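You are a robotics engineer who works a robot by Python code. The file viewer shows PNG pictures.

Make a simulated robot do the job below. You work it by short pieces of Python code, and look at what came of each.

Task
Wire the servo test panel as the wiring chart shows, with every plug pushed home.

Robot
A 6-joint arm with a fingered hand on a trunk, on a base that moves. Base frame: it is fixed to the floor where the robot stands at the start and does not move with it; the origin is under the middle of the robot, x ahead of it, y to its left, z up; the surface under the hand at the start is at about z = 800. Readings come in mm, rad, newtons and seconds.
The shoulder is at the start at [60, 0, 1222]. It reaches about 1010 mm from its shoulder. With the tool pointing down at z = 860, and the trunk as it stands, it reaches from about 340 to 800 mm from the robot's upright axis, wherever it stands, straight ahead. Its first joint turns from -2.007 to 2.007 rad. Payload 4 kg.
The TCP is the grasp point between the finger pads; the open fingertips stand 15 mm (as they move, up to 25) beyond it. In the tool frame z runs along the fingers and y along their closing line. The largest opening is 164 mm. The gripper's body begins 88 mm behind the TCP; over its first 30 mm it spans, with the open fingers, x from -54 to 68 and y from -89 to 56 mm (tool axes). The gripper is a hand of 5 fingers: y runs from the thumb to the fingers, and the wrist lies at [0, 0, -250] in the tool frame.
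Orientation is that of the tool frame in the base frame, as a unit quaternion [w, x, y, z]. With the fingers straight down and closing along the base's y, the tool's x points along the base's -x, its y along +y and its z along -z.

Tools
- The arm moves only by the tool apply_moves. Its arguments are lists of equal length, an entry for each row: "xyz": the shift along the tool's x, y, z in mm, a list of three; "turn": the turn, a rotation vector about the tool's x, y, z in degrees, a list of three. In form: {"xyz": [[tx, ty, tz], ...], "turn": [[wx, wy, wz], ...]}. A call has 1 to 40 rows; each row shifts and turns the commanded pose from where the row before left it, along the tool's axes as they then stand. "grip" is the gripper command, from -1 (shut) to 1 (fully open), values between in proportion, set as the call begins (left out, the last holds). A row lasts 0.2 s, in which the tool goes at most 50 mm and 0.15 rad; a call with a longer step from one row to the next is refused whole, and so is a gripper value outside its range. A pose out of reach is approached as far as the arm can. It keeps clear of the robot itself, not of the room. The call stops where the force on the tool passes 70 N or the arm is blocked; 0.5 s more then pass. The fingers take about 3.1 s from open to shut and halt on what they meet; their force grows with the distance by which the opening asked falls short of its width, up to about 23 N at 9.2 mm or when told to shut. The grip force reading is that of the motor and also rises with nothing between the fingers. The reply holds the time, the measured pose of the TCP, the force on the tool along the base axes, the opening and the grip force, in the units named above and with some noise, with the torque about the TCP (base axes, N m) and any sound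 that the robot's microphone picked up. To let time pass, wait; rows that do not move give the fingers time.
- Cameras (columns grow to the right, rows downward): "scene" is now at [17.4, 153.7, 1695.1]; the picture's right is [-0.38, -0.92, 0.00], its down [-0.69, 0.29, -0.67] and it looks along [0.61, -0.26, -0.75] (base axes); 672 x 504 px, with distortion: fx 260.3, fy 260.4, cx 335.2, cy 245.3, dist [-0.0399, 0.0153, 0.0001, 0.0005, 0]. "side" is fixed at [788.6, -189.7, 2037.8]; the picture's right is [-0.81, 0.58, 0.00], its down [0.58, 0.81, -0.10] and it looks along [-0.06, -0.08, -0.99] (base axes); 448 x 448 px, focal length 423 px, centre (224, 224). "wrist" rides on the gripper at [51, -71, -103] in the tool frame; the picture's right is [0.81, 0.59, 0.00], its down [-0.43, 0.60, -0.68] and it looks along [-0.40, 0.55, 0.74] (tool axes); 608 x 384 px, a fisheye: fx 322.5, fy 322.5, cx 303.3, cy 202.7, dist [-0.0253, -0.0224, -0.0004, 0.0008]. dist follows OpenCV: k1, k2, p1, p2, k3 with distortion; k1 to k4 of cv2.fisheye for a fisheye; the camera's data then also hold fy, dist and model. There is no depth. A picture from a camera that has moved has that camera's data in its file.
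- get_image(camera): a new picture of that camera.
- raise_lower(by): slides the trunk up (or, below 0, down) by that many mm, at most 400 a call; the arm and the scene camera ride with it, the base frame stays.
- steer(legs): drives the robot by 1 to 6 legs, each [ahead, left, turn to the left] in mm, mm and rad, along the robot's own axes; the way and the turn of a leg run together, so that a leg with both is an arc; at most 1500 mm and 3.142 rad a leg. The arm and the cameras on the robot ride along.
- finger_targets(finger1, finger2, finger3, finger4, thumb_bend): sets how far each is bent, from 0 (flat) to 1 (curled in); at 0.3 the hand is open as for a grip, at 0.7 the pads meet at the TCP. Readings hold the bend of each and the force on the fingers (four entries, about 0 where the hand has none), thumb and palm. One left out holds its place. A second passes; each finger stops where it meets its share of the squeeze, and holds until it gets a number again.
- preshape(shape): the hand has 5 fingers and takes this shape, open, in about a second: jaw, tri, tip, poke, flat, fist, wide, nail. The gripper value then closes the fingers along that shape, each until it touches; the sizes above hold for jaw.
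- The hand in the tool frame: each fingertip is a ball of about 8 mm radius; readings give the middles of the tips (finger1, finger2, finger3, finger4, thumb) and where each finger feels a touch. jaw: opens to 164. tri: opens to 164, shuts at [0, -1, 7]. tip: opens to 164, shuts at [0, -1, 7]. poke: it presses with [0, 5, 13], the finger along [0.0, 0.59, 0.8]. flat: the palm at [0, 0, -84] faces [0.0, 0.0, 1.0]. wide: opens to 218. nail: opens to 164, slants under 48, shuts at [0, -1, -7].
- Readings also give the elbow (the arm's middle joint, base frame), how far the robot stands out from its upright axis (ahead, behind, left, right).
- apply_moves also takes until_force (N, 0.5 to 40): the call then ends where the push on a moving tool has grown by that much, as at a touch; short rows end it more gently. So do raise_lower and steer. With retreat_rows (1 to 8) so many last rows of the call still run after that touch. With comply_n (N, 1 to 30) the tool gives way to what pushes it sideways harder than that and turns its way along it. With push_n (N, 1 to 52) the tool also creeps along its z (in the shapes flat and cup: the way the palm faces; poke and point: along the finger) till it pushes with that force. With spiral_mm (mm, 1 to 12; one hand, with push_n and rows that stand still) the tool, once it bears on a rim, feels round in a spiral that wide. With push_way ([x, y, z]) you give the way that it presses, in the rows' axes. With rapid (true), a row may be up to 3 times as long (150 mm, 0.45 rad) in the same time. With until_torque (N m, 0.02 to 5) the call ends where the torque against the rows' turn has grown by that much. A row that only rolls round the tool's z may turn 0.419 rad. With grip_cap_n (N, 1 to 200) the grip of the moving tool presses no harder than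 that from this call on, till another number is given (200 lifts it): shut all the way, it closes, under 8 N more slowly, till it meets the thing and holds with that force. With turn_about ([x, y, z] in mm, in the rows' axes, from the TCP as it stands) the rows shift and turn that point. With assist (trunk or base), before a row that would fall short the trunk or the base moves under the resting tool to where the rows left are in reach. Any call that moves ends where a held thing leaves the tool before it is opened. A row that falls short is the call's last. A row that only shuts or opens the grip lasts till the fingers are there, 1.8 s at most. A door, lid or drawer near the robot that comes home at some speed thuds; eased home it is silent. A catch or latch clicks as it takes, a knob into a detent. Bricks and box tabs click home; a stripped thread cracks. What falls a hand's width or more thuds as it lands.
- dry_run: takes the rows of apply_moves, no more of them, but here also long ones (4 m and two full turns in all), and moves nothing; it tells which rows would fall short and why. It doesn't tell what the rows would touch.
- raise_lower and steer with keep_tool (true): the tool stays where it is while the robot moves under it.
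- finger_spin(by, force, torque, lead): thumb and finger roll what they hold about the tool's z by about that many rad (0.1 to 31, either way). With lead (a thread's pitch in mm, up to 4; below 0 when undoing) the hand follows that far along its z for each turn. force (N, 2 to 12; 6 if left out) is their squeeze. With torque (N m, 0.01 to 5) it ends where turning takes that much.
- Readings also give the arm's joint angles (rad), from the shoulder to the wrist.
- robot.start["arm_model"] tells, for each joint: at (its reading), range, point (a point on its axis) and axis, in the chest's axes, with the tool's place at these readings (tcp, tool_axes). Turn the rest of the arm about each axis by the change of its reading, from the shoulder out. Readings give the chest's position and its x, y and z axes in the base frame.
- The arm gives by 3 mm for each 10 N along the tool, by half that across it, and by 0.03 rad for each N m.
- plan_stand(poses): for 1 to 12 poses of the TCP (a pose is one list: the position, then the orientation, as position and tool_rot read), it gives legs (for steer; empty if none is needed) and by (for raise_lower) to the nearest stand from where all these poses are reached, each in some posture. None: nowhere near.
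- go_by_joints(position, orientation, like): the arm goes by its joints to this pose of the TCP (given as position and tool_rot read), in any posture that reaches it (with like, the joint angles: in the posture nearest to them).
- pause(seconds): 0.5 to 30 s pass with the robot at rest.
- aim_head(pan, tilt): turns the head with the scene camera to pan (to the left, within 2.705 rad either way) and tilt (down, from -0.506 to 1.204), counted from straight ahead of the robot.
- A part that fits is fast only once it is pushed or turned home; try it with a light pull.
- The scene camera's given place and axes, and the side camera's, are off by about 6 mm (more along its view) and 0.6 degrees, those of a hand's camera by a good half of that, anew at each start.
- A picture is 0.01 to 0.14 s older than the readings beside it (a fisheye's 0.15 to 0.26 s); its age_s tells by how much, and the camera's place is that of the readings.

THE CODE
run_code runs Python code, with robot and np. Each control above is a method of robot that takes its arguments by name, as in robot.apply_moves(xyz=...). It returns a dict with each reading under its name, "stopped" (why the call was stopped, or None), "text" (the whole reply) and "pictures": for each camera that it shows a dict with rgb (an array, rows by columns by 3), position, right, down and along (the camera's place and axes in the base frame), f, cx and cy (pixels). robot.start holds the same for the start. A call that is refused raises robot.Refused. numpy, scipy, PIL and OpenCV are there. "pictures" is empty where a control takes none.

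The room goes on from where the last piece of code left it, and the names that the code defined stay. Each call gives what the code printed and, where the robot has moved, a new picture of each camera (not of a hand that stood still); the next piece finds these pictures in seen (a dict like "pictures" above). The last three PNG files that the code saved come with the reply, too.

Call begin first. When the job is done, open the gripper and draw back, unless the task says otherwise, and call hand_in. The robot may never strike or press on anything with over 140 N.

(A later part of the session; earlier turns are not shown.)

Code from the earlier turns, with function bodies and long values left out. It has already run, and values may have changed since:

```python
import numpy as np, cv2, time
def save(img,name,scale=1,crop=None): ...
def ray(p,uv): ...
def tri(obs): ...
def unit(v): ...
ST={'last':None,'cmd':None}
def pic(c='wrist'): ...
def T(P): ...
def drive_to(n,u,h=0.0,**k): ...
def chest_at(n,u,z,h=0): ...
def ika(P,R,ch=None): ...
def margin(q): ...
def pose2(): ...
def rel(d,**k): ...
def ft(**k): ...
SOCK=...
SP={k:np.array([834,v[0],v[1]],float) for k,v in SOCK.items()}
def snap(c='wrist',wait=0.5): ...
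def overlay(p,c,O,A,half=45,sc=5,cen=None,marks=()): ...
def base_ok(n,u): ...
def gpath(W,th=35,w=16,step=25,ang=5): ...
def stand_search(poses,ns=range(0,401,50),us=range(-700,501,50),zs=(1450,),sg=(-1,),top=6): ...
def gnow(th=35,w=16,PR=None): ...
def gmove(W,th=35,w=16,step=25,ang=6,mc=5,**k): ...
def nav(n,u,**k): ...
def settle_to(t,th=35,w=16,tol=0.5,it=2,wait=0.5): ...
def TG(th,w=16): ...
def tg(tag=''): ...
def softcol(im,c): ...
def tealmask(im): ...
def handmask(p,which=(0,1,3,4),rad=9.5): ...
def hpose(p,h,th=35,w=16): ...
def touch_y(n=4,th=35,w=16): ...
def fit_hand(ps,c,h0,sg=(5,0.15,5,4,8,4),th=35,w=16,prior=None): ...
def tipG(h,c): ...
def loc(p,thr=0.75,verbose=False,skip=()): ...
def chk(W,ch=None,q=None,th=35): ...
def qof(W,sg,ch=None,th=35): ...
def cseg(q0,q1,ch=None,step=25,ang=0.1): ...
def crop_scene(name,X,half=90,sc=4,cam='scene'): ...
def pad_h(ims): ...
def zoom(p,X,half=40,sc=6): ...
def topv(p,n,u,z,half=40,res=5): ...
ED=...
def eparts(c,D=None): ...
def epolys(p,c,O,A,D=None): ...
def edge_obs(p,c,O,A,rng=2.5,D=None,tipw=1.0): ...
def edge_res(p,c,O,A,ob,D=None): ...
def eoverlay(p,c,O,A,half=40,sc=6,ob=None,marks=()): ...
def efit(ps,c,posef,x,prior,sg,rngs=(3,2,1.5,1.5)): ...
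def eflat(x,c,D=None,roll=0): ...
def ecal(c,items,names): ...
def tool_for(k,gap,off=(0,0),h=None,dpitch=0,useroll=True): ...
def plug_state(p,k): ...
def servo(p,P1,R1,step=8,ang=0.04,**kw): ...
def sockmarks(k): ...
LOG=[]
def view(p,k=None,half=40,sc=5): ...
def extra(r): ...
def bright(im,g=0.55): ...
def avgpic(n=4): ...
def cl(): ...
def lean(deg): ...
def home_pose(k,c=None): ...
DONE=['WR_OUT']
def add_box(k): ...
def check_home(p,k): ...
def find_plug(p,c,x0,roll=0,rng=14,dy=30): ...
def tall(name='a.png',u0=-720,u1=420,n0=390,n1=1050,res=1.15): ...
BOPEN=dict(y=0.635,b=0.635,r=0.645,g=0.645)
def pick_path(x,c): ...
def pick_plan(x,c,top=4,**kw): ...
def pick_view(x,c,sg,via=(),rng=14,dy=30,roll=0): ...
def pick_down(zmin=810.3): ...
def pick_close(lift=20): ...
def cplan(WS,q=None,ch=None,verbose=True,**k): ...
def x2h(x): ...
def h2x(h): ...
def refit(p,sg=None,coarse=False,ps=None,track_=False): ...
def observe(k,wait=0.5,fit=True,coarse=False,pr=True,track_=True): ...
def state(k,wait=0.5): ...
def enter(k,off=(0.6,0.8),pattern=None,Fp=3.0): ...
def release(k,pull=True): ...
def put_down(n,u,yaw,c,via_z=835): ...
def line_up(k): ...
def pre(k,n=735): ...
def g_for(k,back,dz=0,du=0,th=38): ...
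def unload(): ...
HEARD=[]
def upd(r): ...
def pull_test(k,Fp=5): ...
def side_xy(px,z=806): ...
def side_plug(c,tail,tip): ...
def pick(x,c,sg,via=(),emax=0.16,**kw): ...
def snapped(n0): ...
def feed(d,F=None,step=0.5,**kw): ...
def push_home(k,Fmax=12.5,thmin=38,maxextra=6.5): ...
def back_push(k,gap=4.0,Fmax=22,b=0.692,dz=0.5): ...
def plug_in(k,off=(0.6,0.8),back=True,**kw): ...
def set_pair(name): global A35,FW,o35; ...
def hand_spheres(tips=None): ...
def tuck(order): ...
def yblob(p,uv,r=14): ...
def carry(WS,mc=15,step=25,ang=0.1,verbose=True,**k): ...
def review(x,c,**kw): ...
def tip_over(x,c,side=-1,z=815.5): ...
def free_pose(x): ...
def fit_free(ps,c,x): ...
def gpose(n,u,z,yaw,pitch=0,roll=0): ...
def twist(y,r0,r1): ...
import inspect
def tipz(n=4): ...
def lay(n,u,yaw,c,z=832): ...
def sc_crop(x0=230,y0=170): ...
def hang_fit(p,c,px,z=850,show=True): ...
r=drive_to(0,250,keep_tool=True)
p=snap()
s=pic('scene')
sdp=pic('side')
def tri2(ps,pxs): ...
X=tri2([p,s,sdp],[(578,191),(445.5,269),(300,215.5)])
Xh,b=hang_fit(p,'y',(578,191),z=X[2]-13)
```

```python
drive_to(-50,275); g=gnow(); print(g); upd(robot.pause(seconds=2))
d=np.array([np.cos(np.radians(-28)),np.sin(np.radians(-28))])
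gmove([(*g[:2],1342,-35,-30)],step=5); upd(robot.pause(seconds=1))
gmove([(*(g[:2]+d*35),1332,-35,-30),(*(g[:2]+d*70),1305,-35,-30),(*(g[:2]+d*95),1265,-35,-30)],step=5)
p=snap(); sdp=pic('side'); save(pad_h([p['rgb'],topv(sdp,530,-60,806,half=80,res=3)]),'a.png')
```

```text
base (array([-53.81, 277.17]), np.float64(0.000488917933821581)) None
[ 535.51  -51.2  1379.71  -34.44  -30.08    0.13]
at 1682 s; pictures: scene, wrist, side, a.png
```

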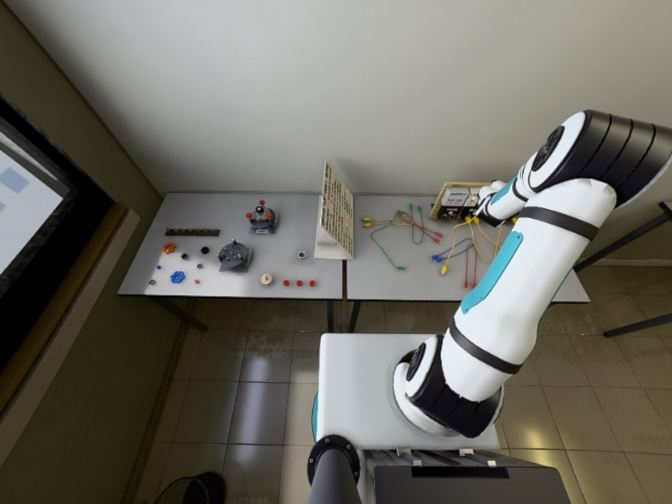

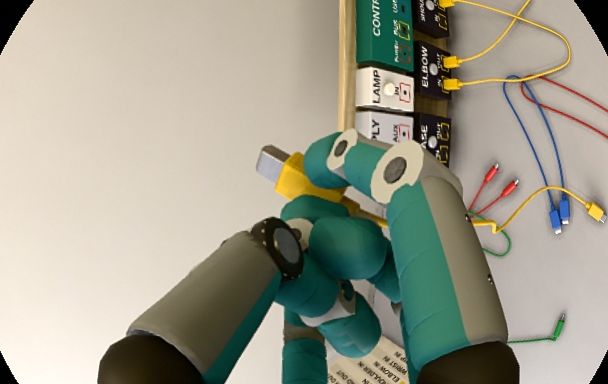

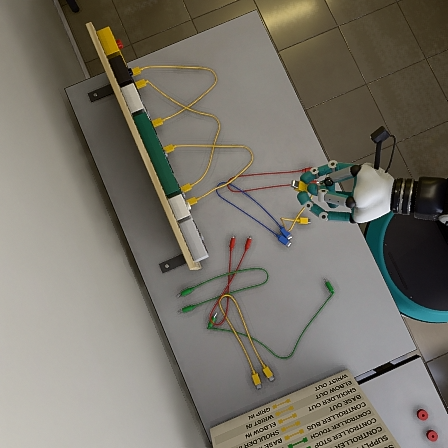

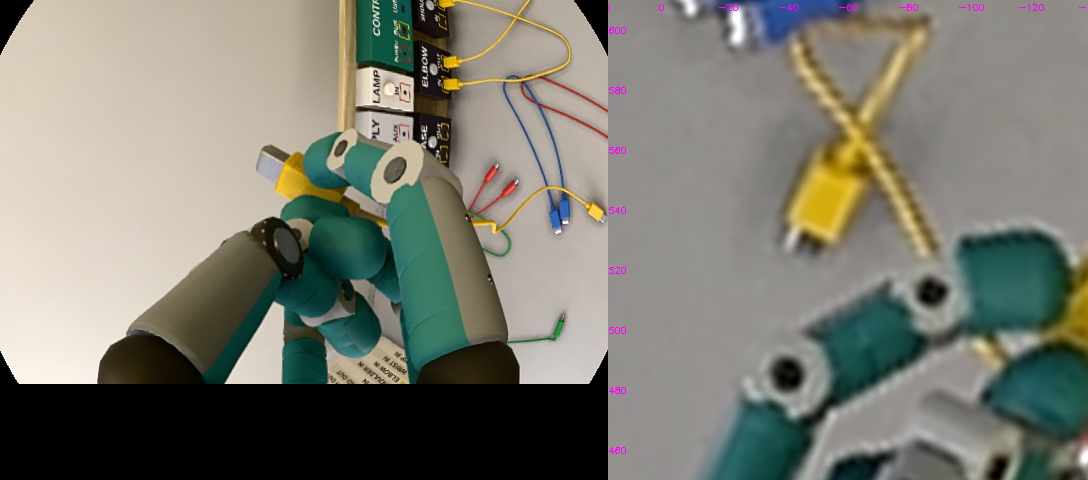

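```python
carry([((630,-160,1190,-25,-25),-1),((630,-220,1110,-10,-22),-1)],step=10,ang=0.05)
P,R=pose2()
for b in [(0,200),(50,0),(100,-150),(150,-300)]:
    ch=chest_at(*b,1450); q=[s for s in ika(P,R,ch) if s[5]<0][0]; print(b,np.round(q,2),round(margin(q),2),base_ok(*b))
print(ST['last']['joint angles'])
```

```text
carry 21 rows margin 0.45 {} yaw -34..-10 pitch -30..-22 q [ 0.84  1.17  1.31 -1.21 -0.58 -1.76]
(0, 200) [ 0.81  1.01  0.    1.69 -0.91 -0.67 -2.11] 0.74 True
(50, 0) [ 0.53  0.85  0.    2.22 -0.36 -0.92 -2.49] 0.35 True
(100, -150) [ 0.12  0.83  0.    2.47  0.06 -1.15 -2.51] 0.1 True
(150, -300) [-0.51  0.84  0.    2.51  0.62 -1.16 -2.37] 0.05 True
[0.836, 1.166, 0.0, 1.326, -1.192, -0.578, -1.785]
at 1688 s; pictures: scene, wrist, side
```

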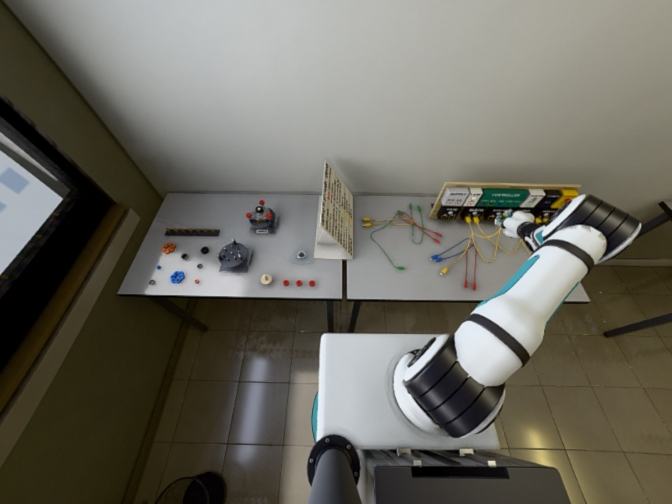

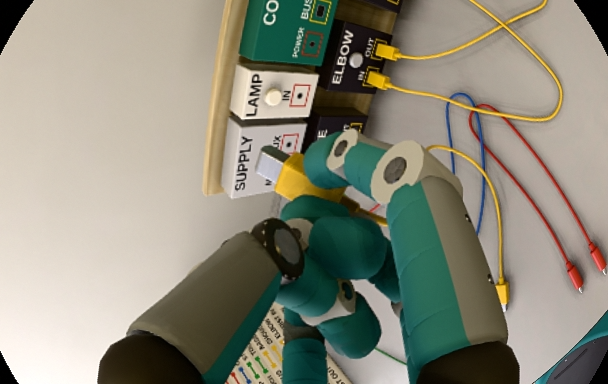

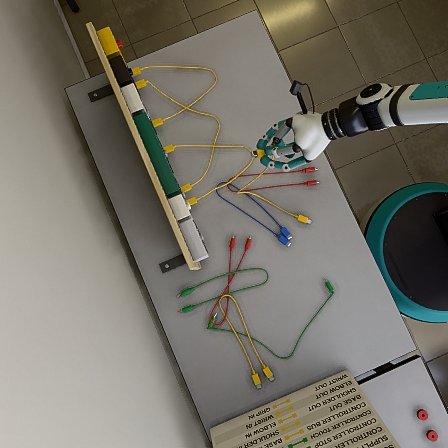

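```python
r=drive_to(40,0,keep_tool=True); print(r['stopped'],gnow(),r['joint angles'])
carry([((640,-300,1000,-5,-10),-1),((680,-345,930,0,-3),-1)],step=12,ang=0.05)
P,R=pose2()
for b in [(40,0),(100,-150),(200,-300)]:
    ch=chest_at(*b,1450); q=[s for s in ika(P,R,ch) if s[5]<0][0]; print(b,np.round(q,2),round(margin(q),2),base_ok(*b))
r=drive_to(200,-300,keep_tool=True); print(r['stopped'],gnow(),r['joint angles'])
carry([pre('SH_IN')],step=12); tg()
```

```text
base (array([42.9 , -0.24]), np.float64(0.004980310862013532)) None
None [ 632.95 -219.15 1109.72  -10.14  -21.83   -0.36] [0.518, 0.852, 0.0, 2.192, -0.356, -0.901, -2.478]
carry 20 rows margin 0.40 {} yaw -10..0 pitch -21..-3 q [ 0.69  1.34  1.4  -1.25 -0.42 -1.87]
(40, 0) [ 0.68  1.35  0.    1.38 -1.28 -0.42 -1.83] 0.99 True
(100, -150) [ 0.49  1.22  0.    1.84 -0.56 -0.59 -2.44] 0.56 True
(200, -300) [ 0.18  1.22  0.    2.2  -0.14 -0.94 -2.57] 0.37 True
base (array([ 202.5 , -298.27]), np.float64(0.007961490573016872)) None
None [ 685.55 -345.07  930.8     0.16   -3.22    0.03] [0.183, 1.216, 0.0, 2.197, -0.136, -0.937, -2.573]
carry 7 rows margin 0.40 {} yaw 0..0 pitch -3..-0 q [ 0.18  1.35  1.93 -0.14 -0.75 -2.55]
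 b [0.68, 0.8, 0.68, 0.93, 1.0] f3 [ 1.7  13.97  2.78] f1 [  1.18 -13.67   1.92] ff [8.4, 0.0, 8.3, 0.1, 0.0]
at 1708 s; pictures: scene, wrist, side
```

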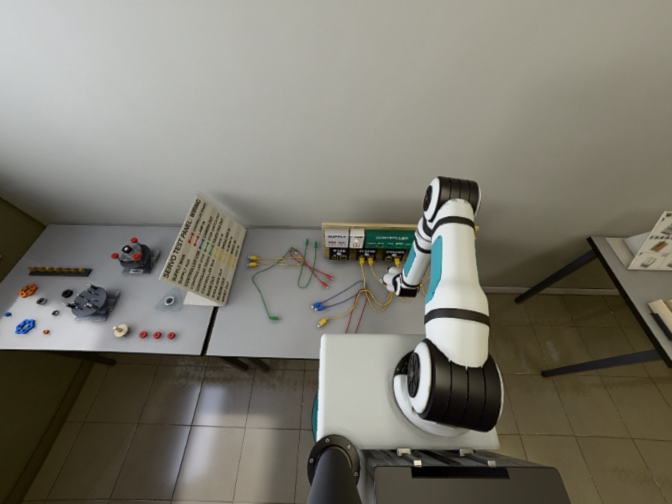

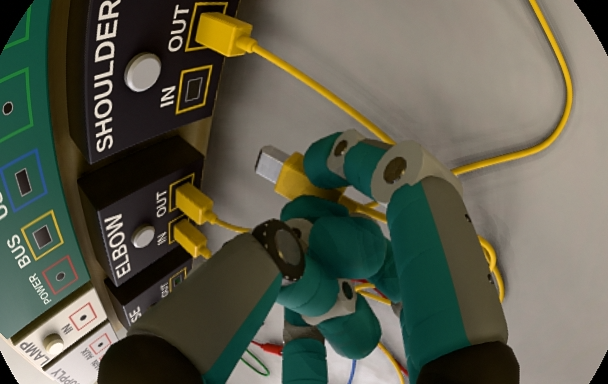

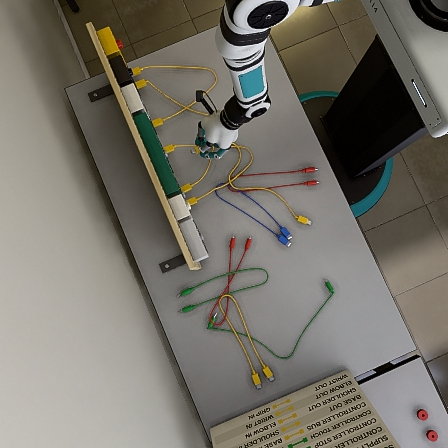

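```python
def push_home(k,Fmax=12.5,thmin=38,maxextra=6.5,smax=None):
    leaned=False; n0=len(HEARD); tl=ED[SOCK[k][2]]['tl']; out=[]
    for i in range(14):
        p,s,F=state(k); c={a:b for a,b in cl().items() if a!='table' and not a.startswith('p')}; mc=min(c.values()) if c else 25
        ff=ST['last']['finger forces']; out.append('%.1f/%.1f(%.1f,%.1f;%.0f)'%(s[0],-F[0],F[1],F[2],ff[0]-ff[2]))
        if snapped(n0) or -F[0]>Fmax or s[0]>tl+maxextra or mc<3 or abs(ff[0]-ff[2])>4.0 or (smax and s[0]+0.3*F[0]>smax): break
        if not leaned and s[0]+0.4*F[0]>4.0:
            th=35-gnow()[4]; leaned=True
            if th<thmin-1: lean(thmin-th)
        dy=float(np.clip(F[1]*0.3,-.6,.6)) if abs(F[1])>0.9 else 0; fz=F[2]+0.15*F[0]; dz=float(np.clip(fz*0.3,-.6,.6)) if abs(fz)>0.9 else 0
        if dy or dz: rel([0,dy,dz])
        feed(2.0 if -F[0]<8 else 1.5,12)
    print('  push depth/force',' '.join(out),'ff',ST['last']['finger forces'],cl()); return snapped(n0)
def back_push(k,gap=4.0,Fmax=24,b=0.692,dz=0.5):
    c=SOCK[k][2]; L=ED[c]['L']; ims=[]; n0=len(HEARD); out=[]
    p=snap(); servo(p,*g_for(k,gap+L+15,dz),step=3); p=snap(); gn=gnow(PR=p['tool']); rel([0,SP[k][1]-gn[1],SP[k][2]+dz-gn[2]])
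    ft(finger1=0.67,finger3=0.67); ft(finger1=b,finger3=b); p=snap(); ims.append(bright(zoom(p,(290,170),50,4),.7))
    for i in range(24):
        feed(2.0,14); upd(robot.pause(seconds=0.5)); F=T(ST['last']['mean force']); g=gnow(); out.append('%.1f/%.1f'%(g[0]-SP[k][0],-F[0]))
        if snapped(n0) or -F[0]>Fmax or g[0]-SP[k][0]>-(L-1): break
    upd(robot.pause(seconds=0.5)); print('  back push',' '.join(out))
    p=snap(wait=0); ims.append(bright(zoom(p,(290,170),50,4),.7)); return snapped(n0),ims
def plug_in(k,off=(0.6,0.8),back=True,smin=7,**kw):
    ims=[]; n0=len(HEARD)
    try:
        ims+=line_up(k); ok=enter(k,off); ims.append(bright(view(LOG[-1],k),.7))
        if ok:
            sn=push_home(k,**kw); ims.append(bright(view(LOG[-1],k),.7))
            if sn: ims.append(release(k)); DONE.append(k); add_box(k)
            elif back and LOG[-1]['s'][0]>smin:
                unload(); b=BOPEN[SOCK[k][2]]+0.015; ft(finger1=b,finger3=b); sn,i2=back_push(k); ims=ims[1:]+i2[1:]
                unload(); ims.append(release(k,pull=False))
                if snapped(n0): DONE.append(k); add_box(k)
    finally: save(pad_h(ims),'a.png'); print('done:',DONE)
plug_in('SH_IN')
```

```text
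tip [-68.44  -1.84  15.  ] ang [-0.1 -9.3 -0.2] x [16.3 -0.1 -0.4 -0.1 -9.3 -0.1] e 0.45 nl 4 F [-0.3 -0.  -0.1] ff 8.4 8.4
tip [-21.74   1.57   1.62] ang [ 0.3 -0.9  0. ] x [ 16.4  -0.1  -0.6  -0.2 -10.2  -0.1] e 0.35 nl 3 F [ 0.2 -0.1 -0.6] ff 8.4 8.3
  probe [0. 0.] tip [ 3.85 -0.84  0.78] F [-1.4  0.5 -0.2] depth 3.0 stopped
  push depth/force 3.8/0.7(0.8,0.2;-1) 5.1/3.7(0.0,0.7;-0) 8.4/2.8(-0.1,0.7;0) 8.1/4.3(1.8,0.2;2) 10.0/6.3(1.4,0.6;2) 10.0/10.1(0.8,3.1;4) ff [14.4, 0.1, 10.0, 0.0, 0.0, 0.0] {'mods': 12.7, 'kSH': 10.9, 'pSH_OUT': 3.0}
   [1762.3] heard: snap
  back push -42.1/3.1 -41.2/3.8 -39.9/4.0 -40.1/8.5 -40.0/10.0 -38.4/12.0 -38.7/13.9 -37.7/16.1 -38.0/17.0 -35.6/17.3
home check SH_IN [ 0.09 -0.09  0.39 -0.25 -1.14  0.39] e 0.37 nl 5
done: ['WR_OUT', 'GRIP_IN', 'ELB_OUT', 'WR_IN', 'SH_OUT', 'ELB_IN', 'SH_IN']
at 1779 s; pictures: scene, wrist, side, a.png
```

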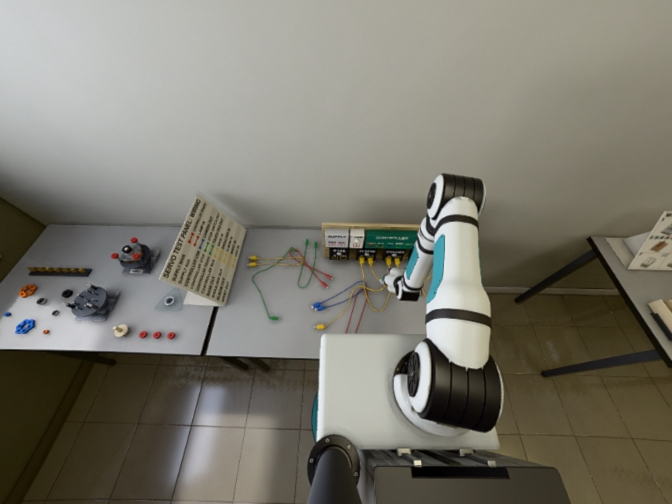

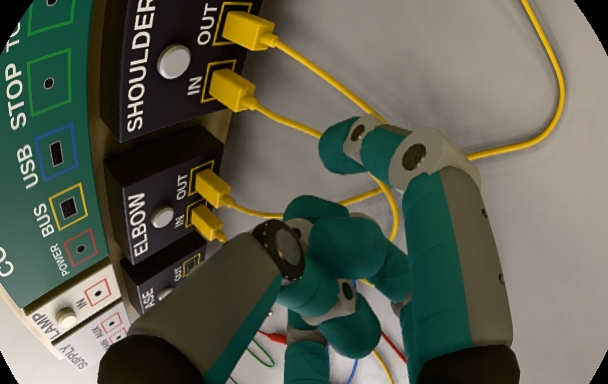

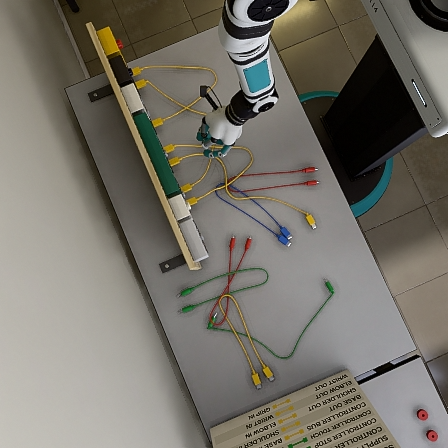

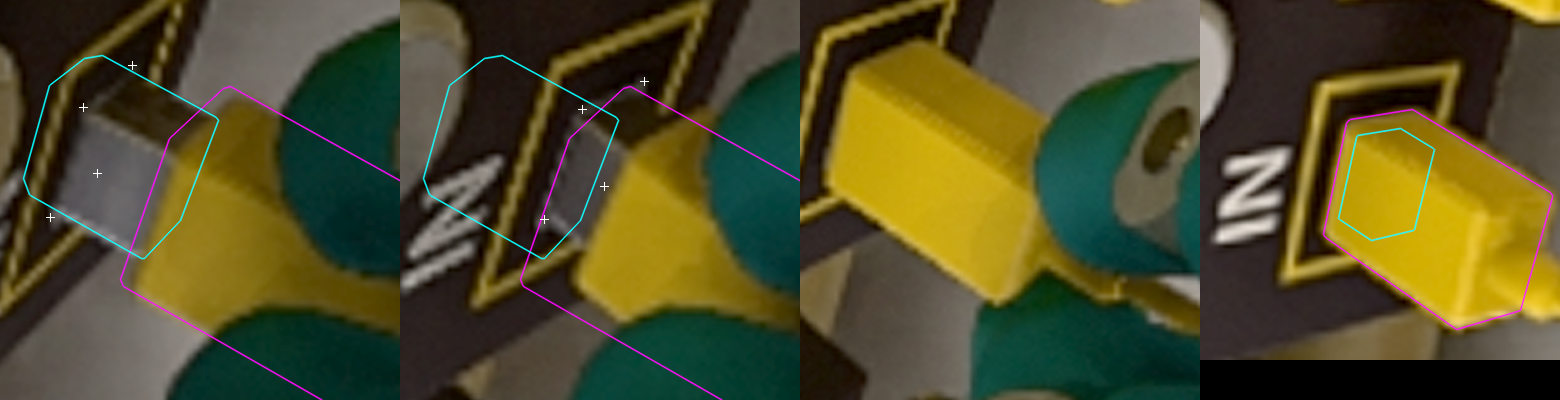

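```python
gmove([(720,-350,950,0)]); x=side_plug('y',(309,215),(313,229)); pick_plan(x,'y',top=8)
save(topv(pic('side'),560,-60,806,half=100,res=3),'a.png')
```

```text
side fit [521.73 -37.15  96.98] 0.09
here 0.4 202.3434073574361 -297.9936165406612 1449.9 0.43 0.69 [-0.38, 1.35, 0.0, 2.12, 2.2, 0.75, 0.16] [-0.35, 1.22, 0.0, 2.14, 2.06, 0.69, 0.3]
0.4 200 -300 1450 0.43 0.68 [-0.39, 1.35, 0.0, 2.11, 2.19, 0.75, 0.17] [-0.35, 1.22, 0.0, 2.13, 2.06, 0.68, 0.31]
0.39 200 -250 1450 0.41 0.66 [-0.2, 1.36, 0.0, 2.14, 2.09, 0.72, 0.07] [-0.19, 1.22, 0.0, 2.16, 1.95, 0.66, 0.24]
0.39 200 -350 1450 0.48 0.68 [-0.55, 1.33, 0.0, 2.07, 2.27, 0.75, 0.28] [-0.5, 1.21, 0.0, 2.08, 2.13, 0.68, 0.4]
0.39 150 -250 1450 0.52 0.62 [-0.17, 1.33, 0.0, 2.04, 1.92, 0.66, 0.25] [-0.16, 1.21, 0.0, 2.05, 1.77, 0.62, 0.43]
0.39 150 -300 1450 0.55 0.63 [-0.32, 1.33, 0.0, 2.01, 2.02, 0.68, 0.32] [-0.3, 1.21, 0.0, 2.02, 1.87, 0.63, 0.49]
0.39 150 -350 1450 0.59 0.63 [-0.47, 1.32, 0.0, 1.97, 2.1, 0.67, 0.4] [-0.43, 1.21, 0.0, 1.97, 1.94, 0.63, 0.56]
0.38 200 -200 1450 0.39 0.63 [0.0, 1.36, 0.0, 2.15, 1.95, 0.66, 0.01] [-0.01, 1.22, 0.0, 2.17, 1.82, 0.63, 0.19]
0.38 150 -200 1450 0.51 0.61 [0.0, 1.33, 0.0, 2.05, 1.78, 0.62, 0.21] [-0.01, 1.21, 0.0, 2.06, 1.64, 0.61, 0.41]
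{'table': 1.8}
at 1780 s; pictures: scene, wrist, side, a.png
```

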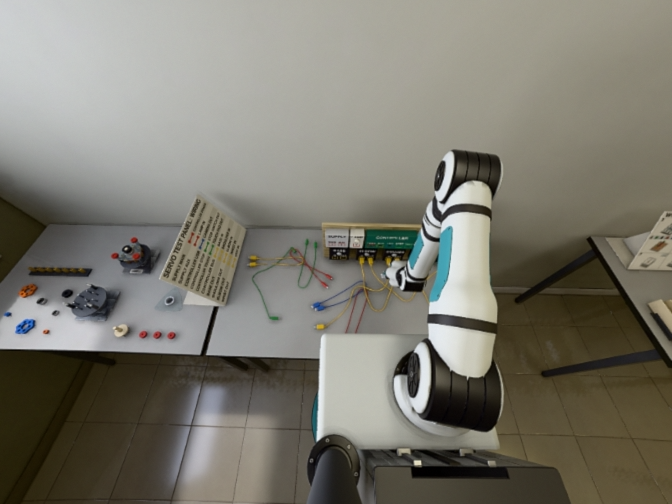

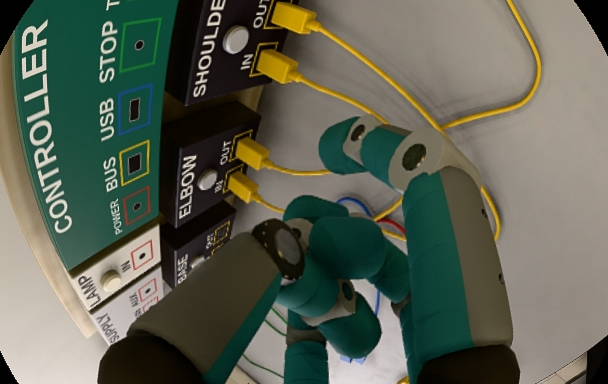

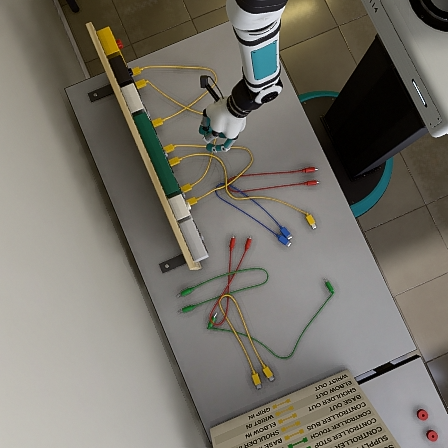

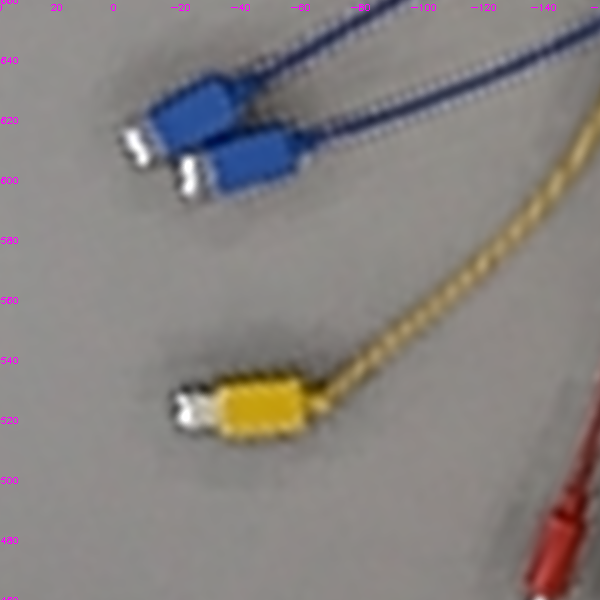

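```python
ps=gpath(pick_path(x,'y'),step=60)
for r in stand_search(ps,sg=(-1,),top=6): print(*r)
```

```text
0.38 100 -350 1450 0.41 0.6 [-0.41, 1.32, 0.0, 1.86, -1.23, -0.62, -2.57] [-0.38, 1.22, 0.0, 1.85, -1.41, -0.6, -2.39]
0.37 100 -400 1450 0.5 0.58 [-0.52, 1.33, 0.0, 1.8, -1.19, -0.6, -2.48] [-0.49, 1.24, 0.0, 1.79, -1.37, -0.58, -2.31]
0.37 50 -250 1450 0.5 0.61 [-0.12, 1.33, 0.0, 1.8, -1.59, -0.61, -2.48] [-0.12, 1.24, 0.0, 1.78, -1.75, -0.62, -2.3]
0.37 50 -300 1450 0.54 0.61 [-0.25, 1.33, 0.0, 1.77, -1.5, -0.61, -2.45] [-0.24, 1.24, 0.0, 1.75, -1.67, -0.61, -2.26]
0.37 50 -350 1450 0.61 0.59 [-0.36, 1.34, 0.0, 1.73, -1.44, -0.6, -2.38] [-0.34, 1.25, 0.0, 1.71, -1.62, -0.6, -2.19]
0.36 100 -450 1450 0.61 0.55 [-0.63, 1.34, 0.0, 1.72, -1.18, -0.57, -2.38] [-0.59, 1.25, 0.0, 1.71, -1.37, -0.55, -2.2]
at 1780 s; pictures: none, as the robot has not moved
```

```python
gmove([(700,-300,980,0)]); nav(70,-250); pick(x,'y',-1,emax=0.2)
```

```text
base (array([  71.92, -250.91]), np.float64(0.009372993048924028)) None
carry 19 rows margin 0.30 {} yaw 4..97 pitch -0..2 q [-0.12  1.22  1.94 -1.53 -0.61 -2.55]
plug [523.8  -36.74  94.18] res 0.07
other roll res 0.23
down at [524.37 -56.59 811.  ] want [525.08 -54.19] touch [] F [0.3, 0.02, 0.07]
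 b [0.68, 0.8, 0.68, 0.94, 1.0] f3 [ 1.47 14.47  3.1 ] f1 [  1.57 -14.79   3.17] ff [7.9, 0.0, 8.0, 0.0, 0.1]
touch [ 0.9  -9.21  2.58] [1.31 8.06 2.8 ]
h [19.94  0.42 -3.02  3.06  6.15 -0.23] e 0.51
at 1803 s; pictures: scene, wrist, side, a.png
```

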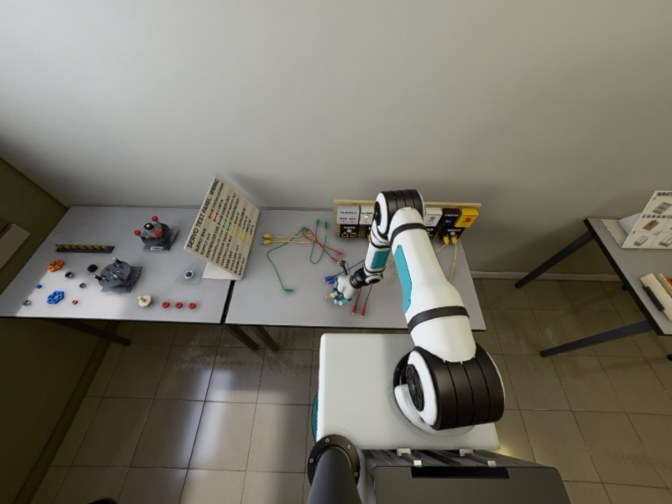

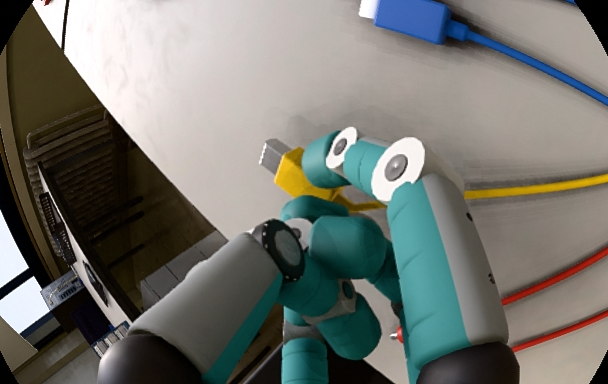

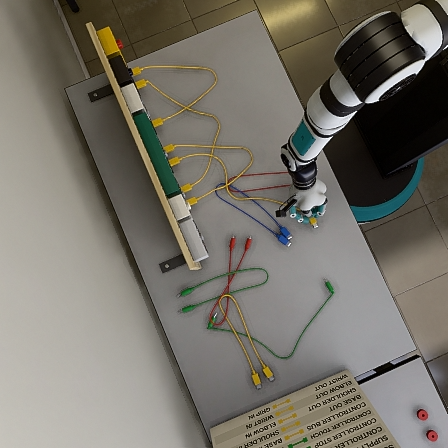

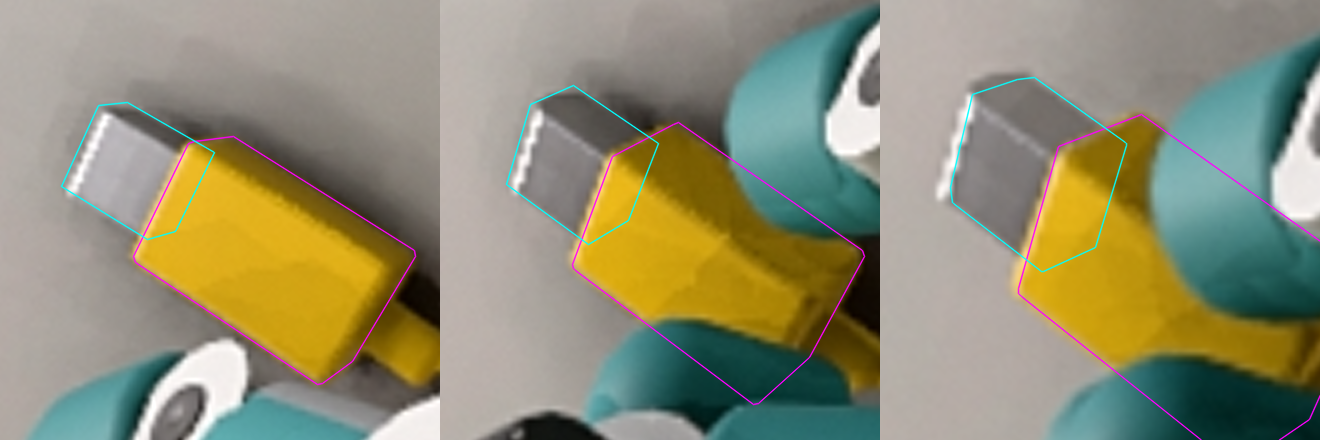

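```python
carry([((560,-80,900,80),-1),((640,-130,920,15),-1),((690,-145,900,0),-1)],step=15)
r=drive_to(200,-170,keep_tool=True); print(r['stopped'],gnow(),r['joint angles'])
carry([pre('BASE_OUT')],step=12); tg(); plug_in('BASE_OUT')
```

```text
carry 24 rows margin 0.44 {'table': 38.2} yaw 92..0 pitch -0..1 q [-0.24  1.28  1.76  0.29 -0.51 -2.56]
base (array([ 198.91, -172.34]), np.float64(0.010000445133602986)) None
None [ 686.02 -146.68  899.54   -0.22   -0.01   -0.24] [-0.087, 1.278, 0.0, 2.115, 0.08, -0.862, -2.485]
carry 5 rows margin 0.49 {} yaw -0..0 pitch -0..0 q [-0.07  1.34  1.94  0.07 -0.75 -2.5 ]
 b [0.68, 0.8, 0.68, 0.93, 1.0] f3 [ 1.64 13.04  2.12] f1 [  1.57 -14.79   3.17] ff [7.8, 0.0, 8.0, 0.1, 0.0]
tip [-66.78  -1.67  10.05] ang [-0.   1.9 -0.4] x [18.3 -0.6 -1.5 -0.1  1.9 -0.2] e 0.30 nl 3 F [0.1 0.1 0.2] ff 8.0 7.9
tip [-20.98   0.74  -1.21] ang [0.  2.1 0.1] x [18.3 -0.6 -1.3 -0.   4.1 -0.2] e 0.27 nl 3 F [ 0.1 -0.3  0. ] ff 7.8 8.0
  probe [0. 0.] tip [-0.21 -0.04  3.44] F [-1.1  0.1  0.5] depth -0.9 stopped
  probe [1.3 0. ] tip [0.19 0.96 2.65] F [-1.5  0.   0.1] depth -0.7 stopped
  probe [0.  1.3] tip [0.01 0.09 3.94] F [-1.3  0.5  0.1] depth -0.8 stopped
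  probe [-1.3  0. ] tip [ 4.04 -1.39  1.96] F [-2.4  0.1  0.1] depth 2.6 
   [1853.9] heard: snap
  push depth/force 4.4/2.9(0.1,0.7;0) 7.2/2.8(-0.0,1.0;-0) 7.6/4.2(0.1,-0.6;-0) 9.0/5.0(0.1,0.5;-0) 9.5/6.6(0.4,1.5;-0) 10.7/8.1(0.1,2.2;-0) 11.9/9.1(0.5,1.9;-0) 12.4/10.4(0.1,2.1;-0) 13.0/11.4(-1.1,2.9;1) 16.6/8.0(0.2,1.8;0) ff [8.8, 0.1, 8.7, 0.0, 0.0, 0.0] {'mods': 8.3, 'kBASE': 6.1}
  pull [ 2.3  0.8 -2.6]
home check BASE_OUT [-0.42 -0.08  0.68 -0.05 -0.2   0.18] e 0.41 nl 3
done: ['WR_OUT', 'GRIP_IN', 'ELB_OUT', 'WR_IN', 'SH_OUT', 'ELB_IN', 'SH_IN', 'BASE_OUT']
at 1867 s; pictures: scene, wrist, side, a.png
```

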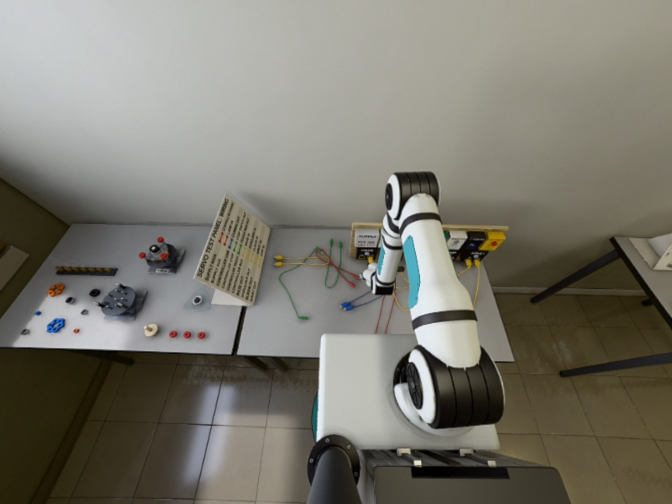

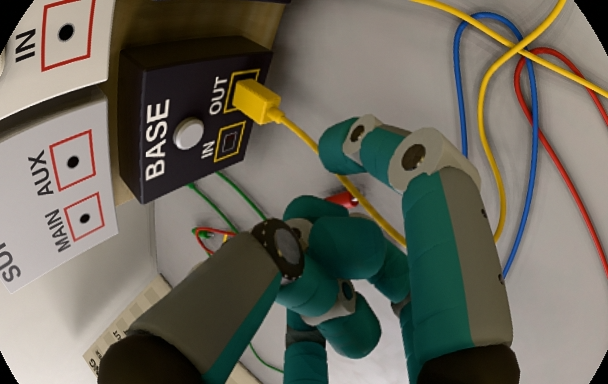

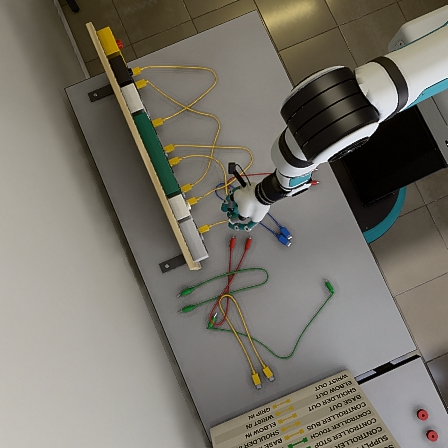

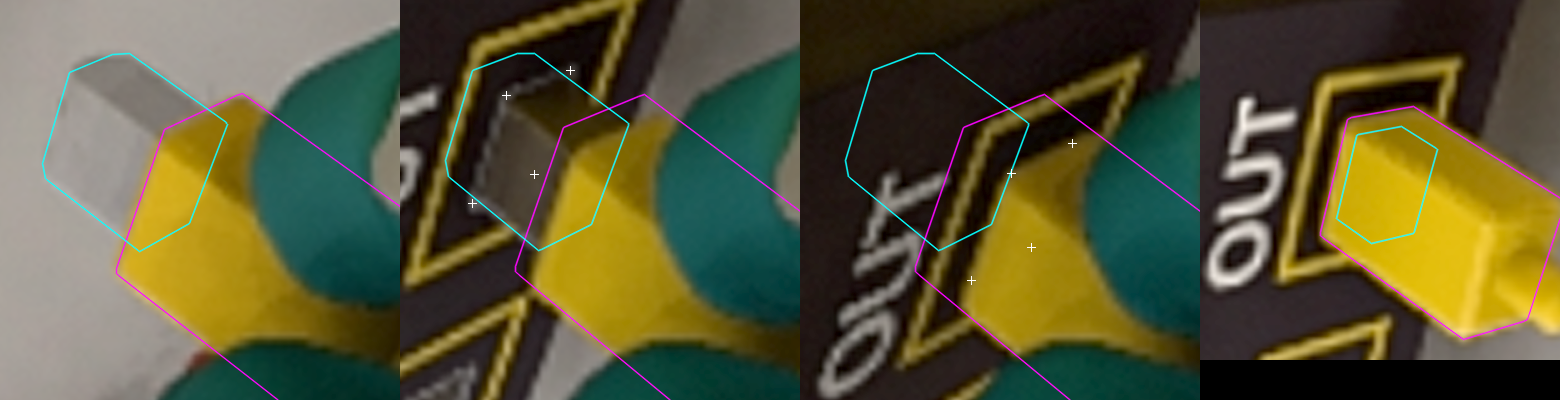

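```python
gmove([(720,-120,960,0)]); gmove([(720,0,1000,0)]); nav(230,-10); 
ims=[]
for W in [(840,175,895,0)]:
    carry([(W,-1)]); p=snap(); ims.append(topv(p,880,100,804,half=100,res=4))
save(pad_h(ims),'a.png')
```

```text
base (array([229.04,  -7.09]), np.float64(0.0029392438938543874)) None
carry 6 rows margin 0.36 {} yaw -0..0 pitch -0..0 q [-0.42  1.31  1.68  0.53 -0.48 -2.64]
at 1874 s; pictures: scene, wrist, side, a.png
```

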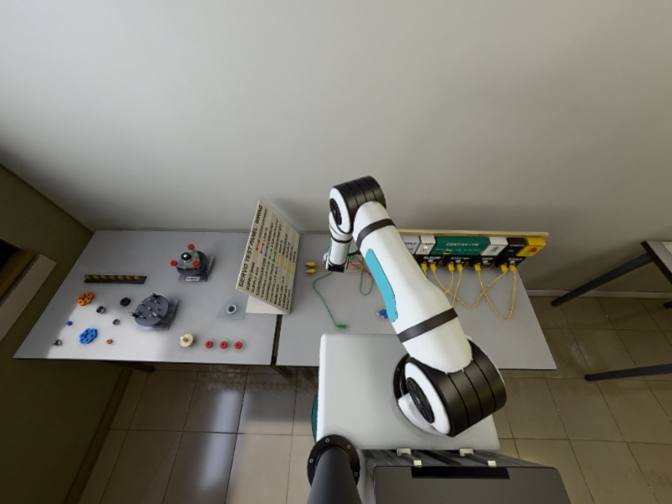

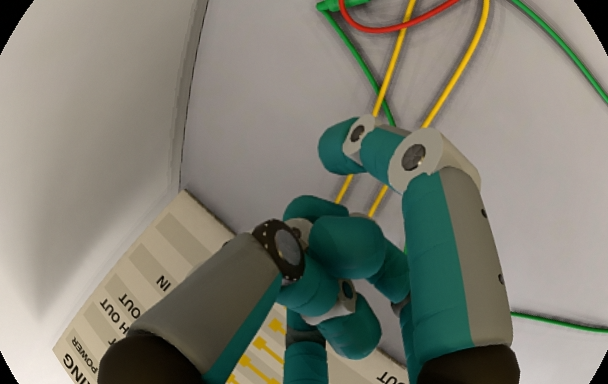

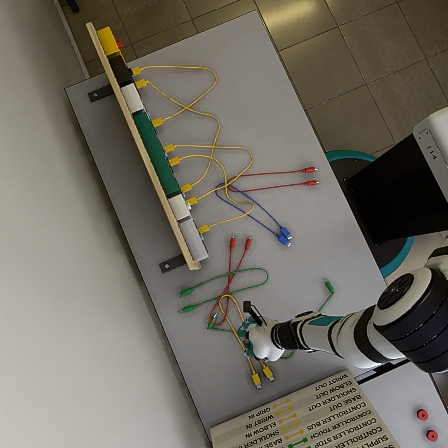

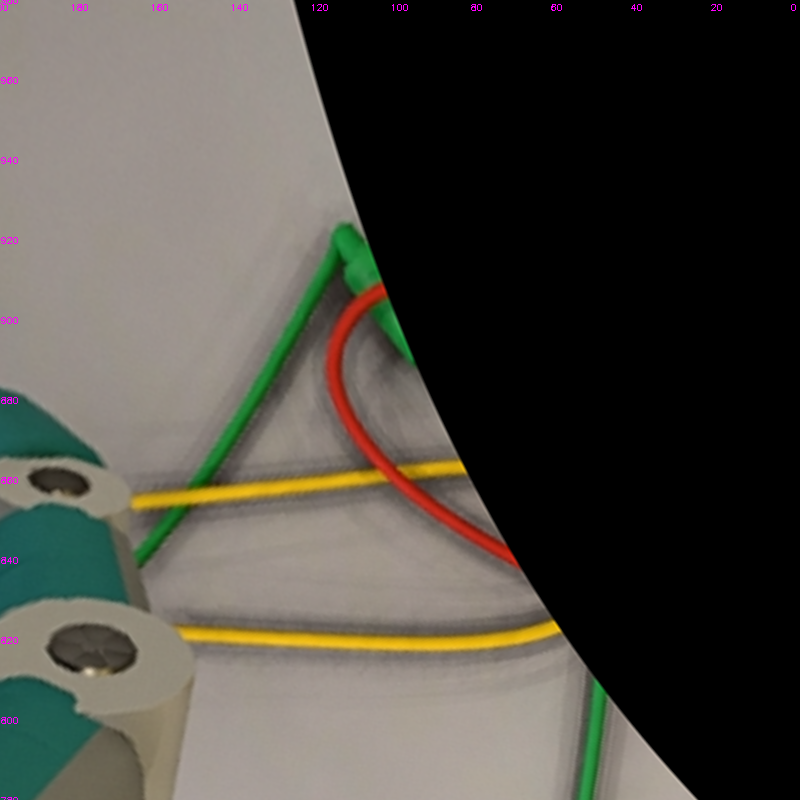

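```python
gmove([(800,110,925,0)]); p=snap(); save(pad_h([topv(p,850,50,804,half=100,res=4),p['rgb']]),'a.png')
```

```text
at 1876 s; pictures: scene, wrist, side, a.png
```

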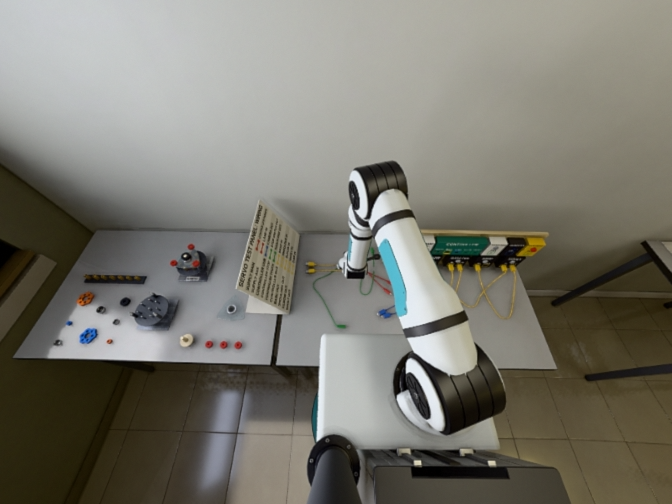

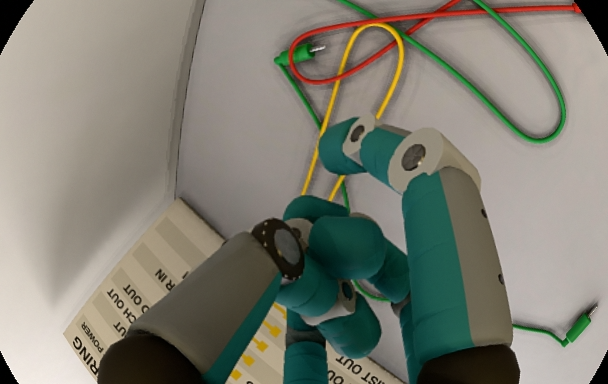

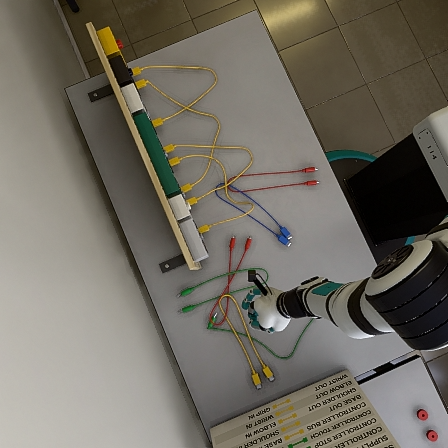

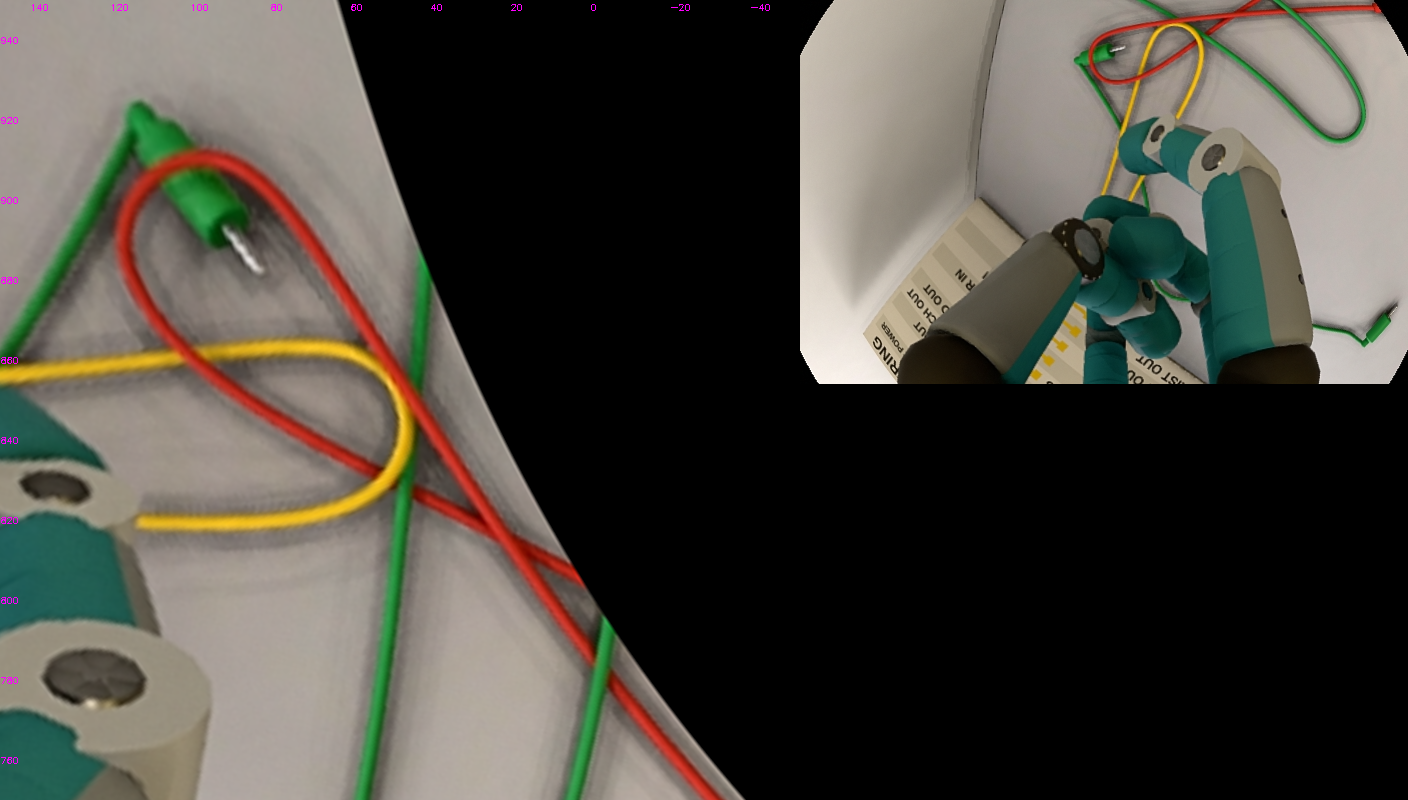

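```python
gmove([(780,150,960,10)]); x=side_plug('y',(262,364),(272,381)); pick_plan(x,'y',top=2); pick(x,'y',-1,emax=0.2)
```

```text
side fit [812.99 306.85  98.1 ] 0.05
here 0.4 229.38037689945148 -9.165843849072381 1450.7 0.7 0.65 [-0.29, 1.44, 0.0, 1.35, 1.22, 0.65, 1.23] [-0.28, 1.39, 0.0, 1.29, 1.09, 0.69, 1.39]
here 0.4 229.38037689945148 -9.165843849072381 1450.7 0.7 0.65 [-0.29, 1.44, 0.0, 1.35, -1.92, -0.65, -1.91] [-0.28, 1.39, 0.0, 1.29, -2.05, -0.69, -1.75]
0.4 250 0 1450 0.74 0.63 [-0.28, 1.41, 0.0, 1.44, 1.3, 0.63, 1.14] [-0.27, 1.35, 0.0, 1.39, 1.16, 0.67, 1.3]
0.4 250 0 1450 0.74 0.63 [-0.28, 1.41, 0.0, 1.44, -1.85, -0.63, -2.0] [-0.27, 1.35, 0.0, 1.39, -1.99, -0.67, -1.84]
{'table': 2.1}
carry 18 rows margin 0.52 {} yaw 14..98 pitch -5..0 q [-0.29  1.33  1.45 -1.93 -0.65 -1.9 ]
plug [814.01 303.38  98.97] res 0.20
other roll res 0.24
down at [815.3  286.84 816.65] want [816.74 286.09] touch [(1, np.float64(813.0))] F [-1.17, 0.88, 3.61]
Traceback (most recent call last):
  File "code150", line 2, in <module>
    gmove([(780,150,960,10)]); x=side_plug('y',(262,364),(272,381)); pick_plan(x,'y',top=2); pick(x,'y',-1,emax=0.2)
                                                                                             ~~~~^^^^^^^^^^^^^^^^^^^
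  File "code77", line 9, in pick
    if e<emax: ims.append(pick_down()); ims.append(pick_close())
                          ~~~~~~~~~^^
  File "code64", line 25, in pick_down
    if gn[2]>813.5: raise PathErr('stopped high')
                    ^^^^^^^^^^^^^^^^^^^^^^^^^^^^^
PathErr: stopped high
at 1892 s; pictures: scene, wrist, side, a.png
```

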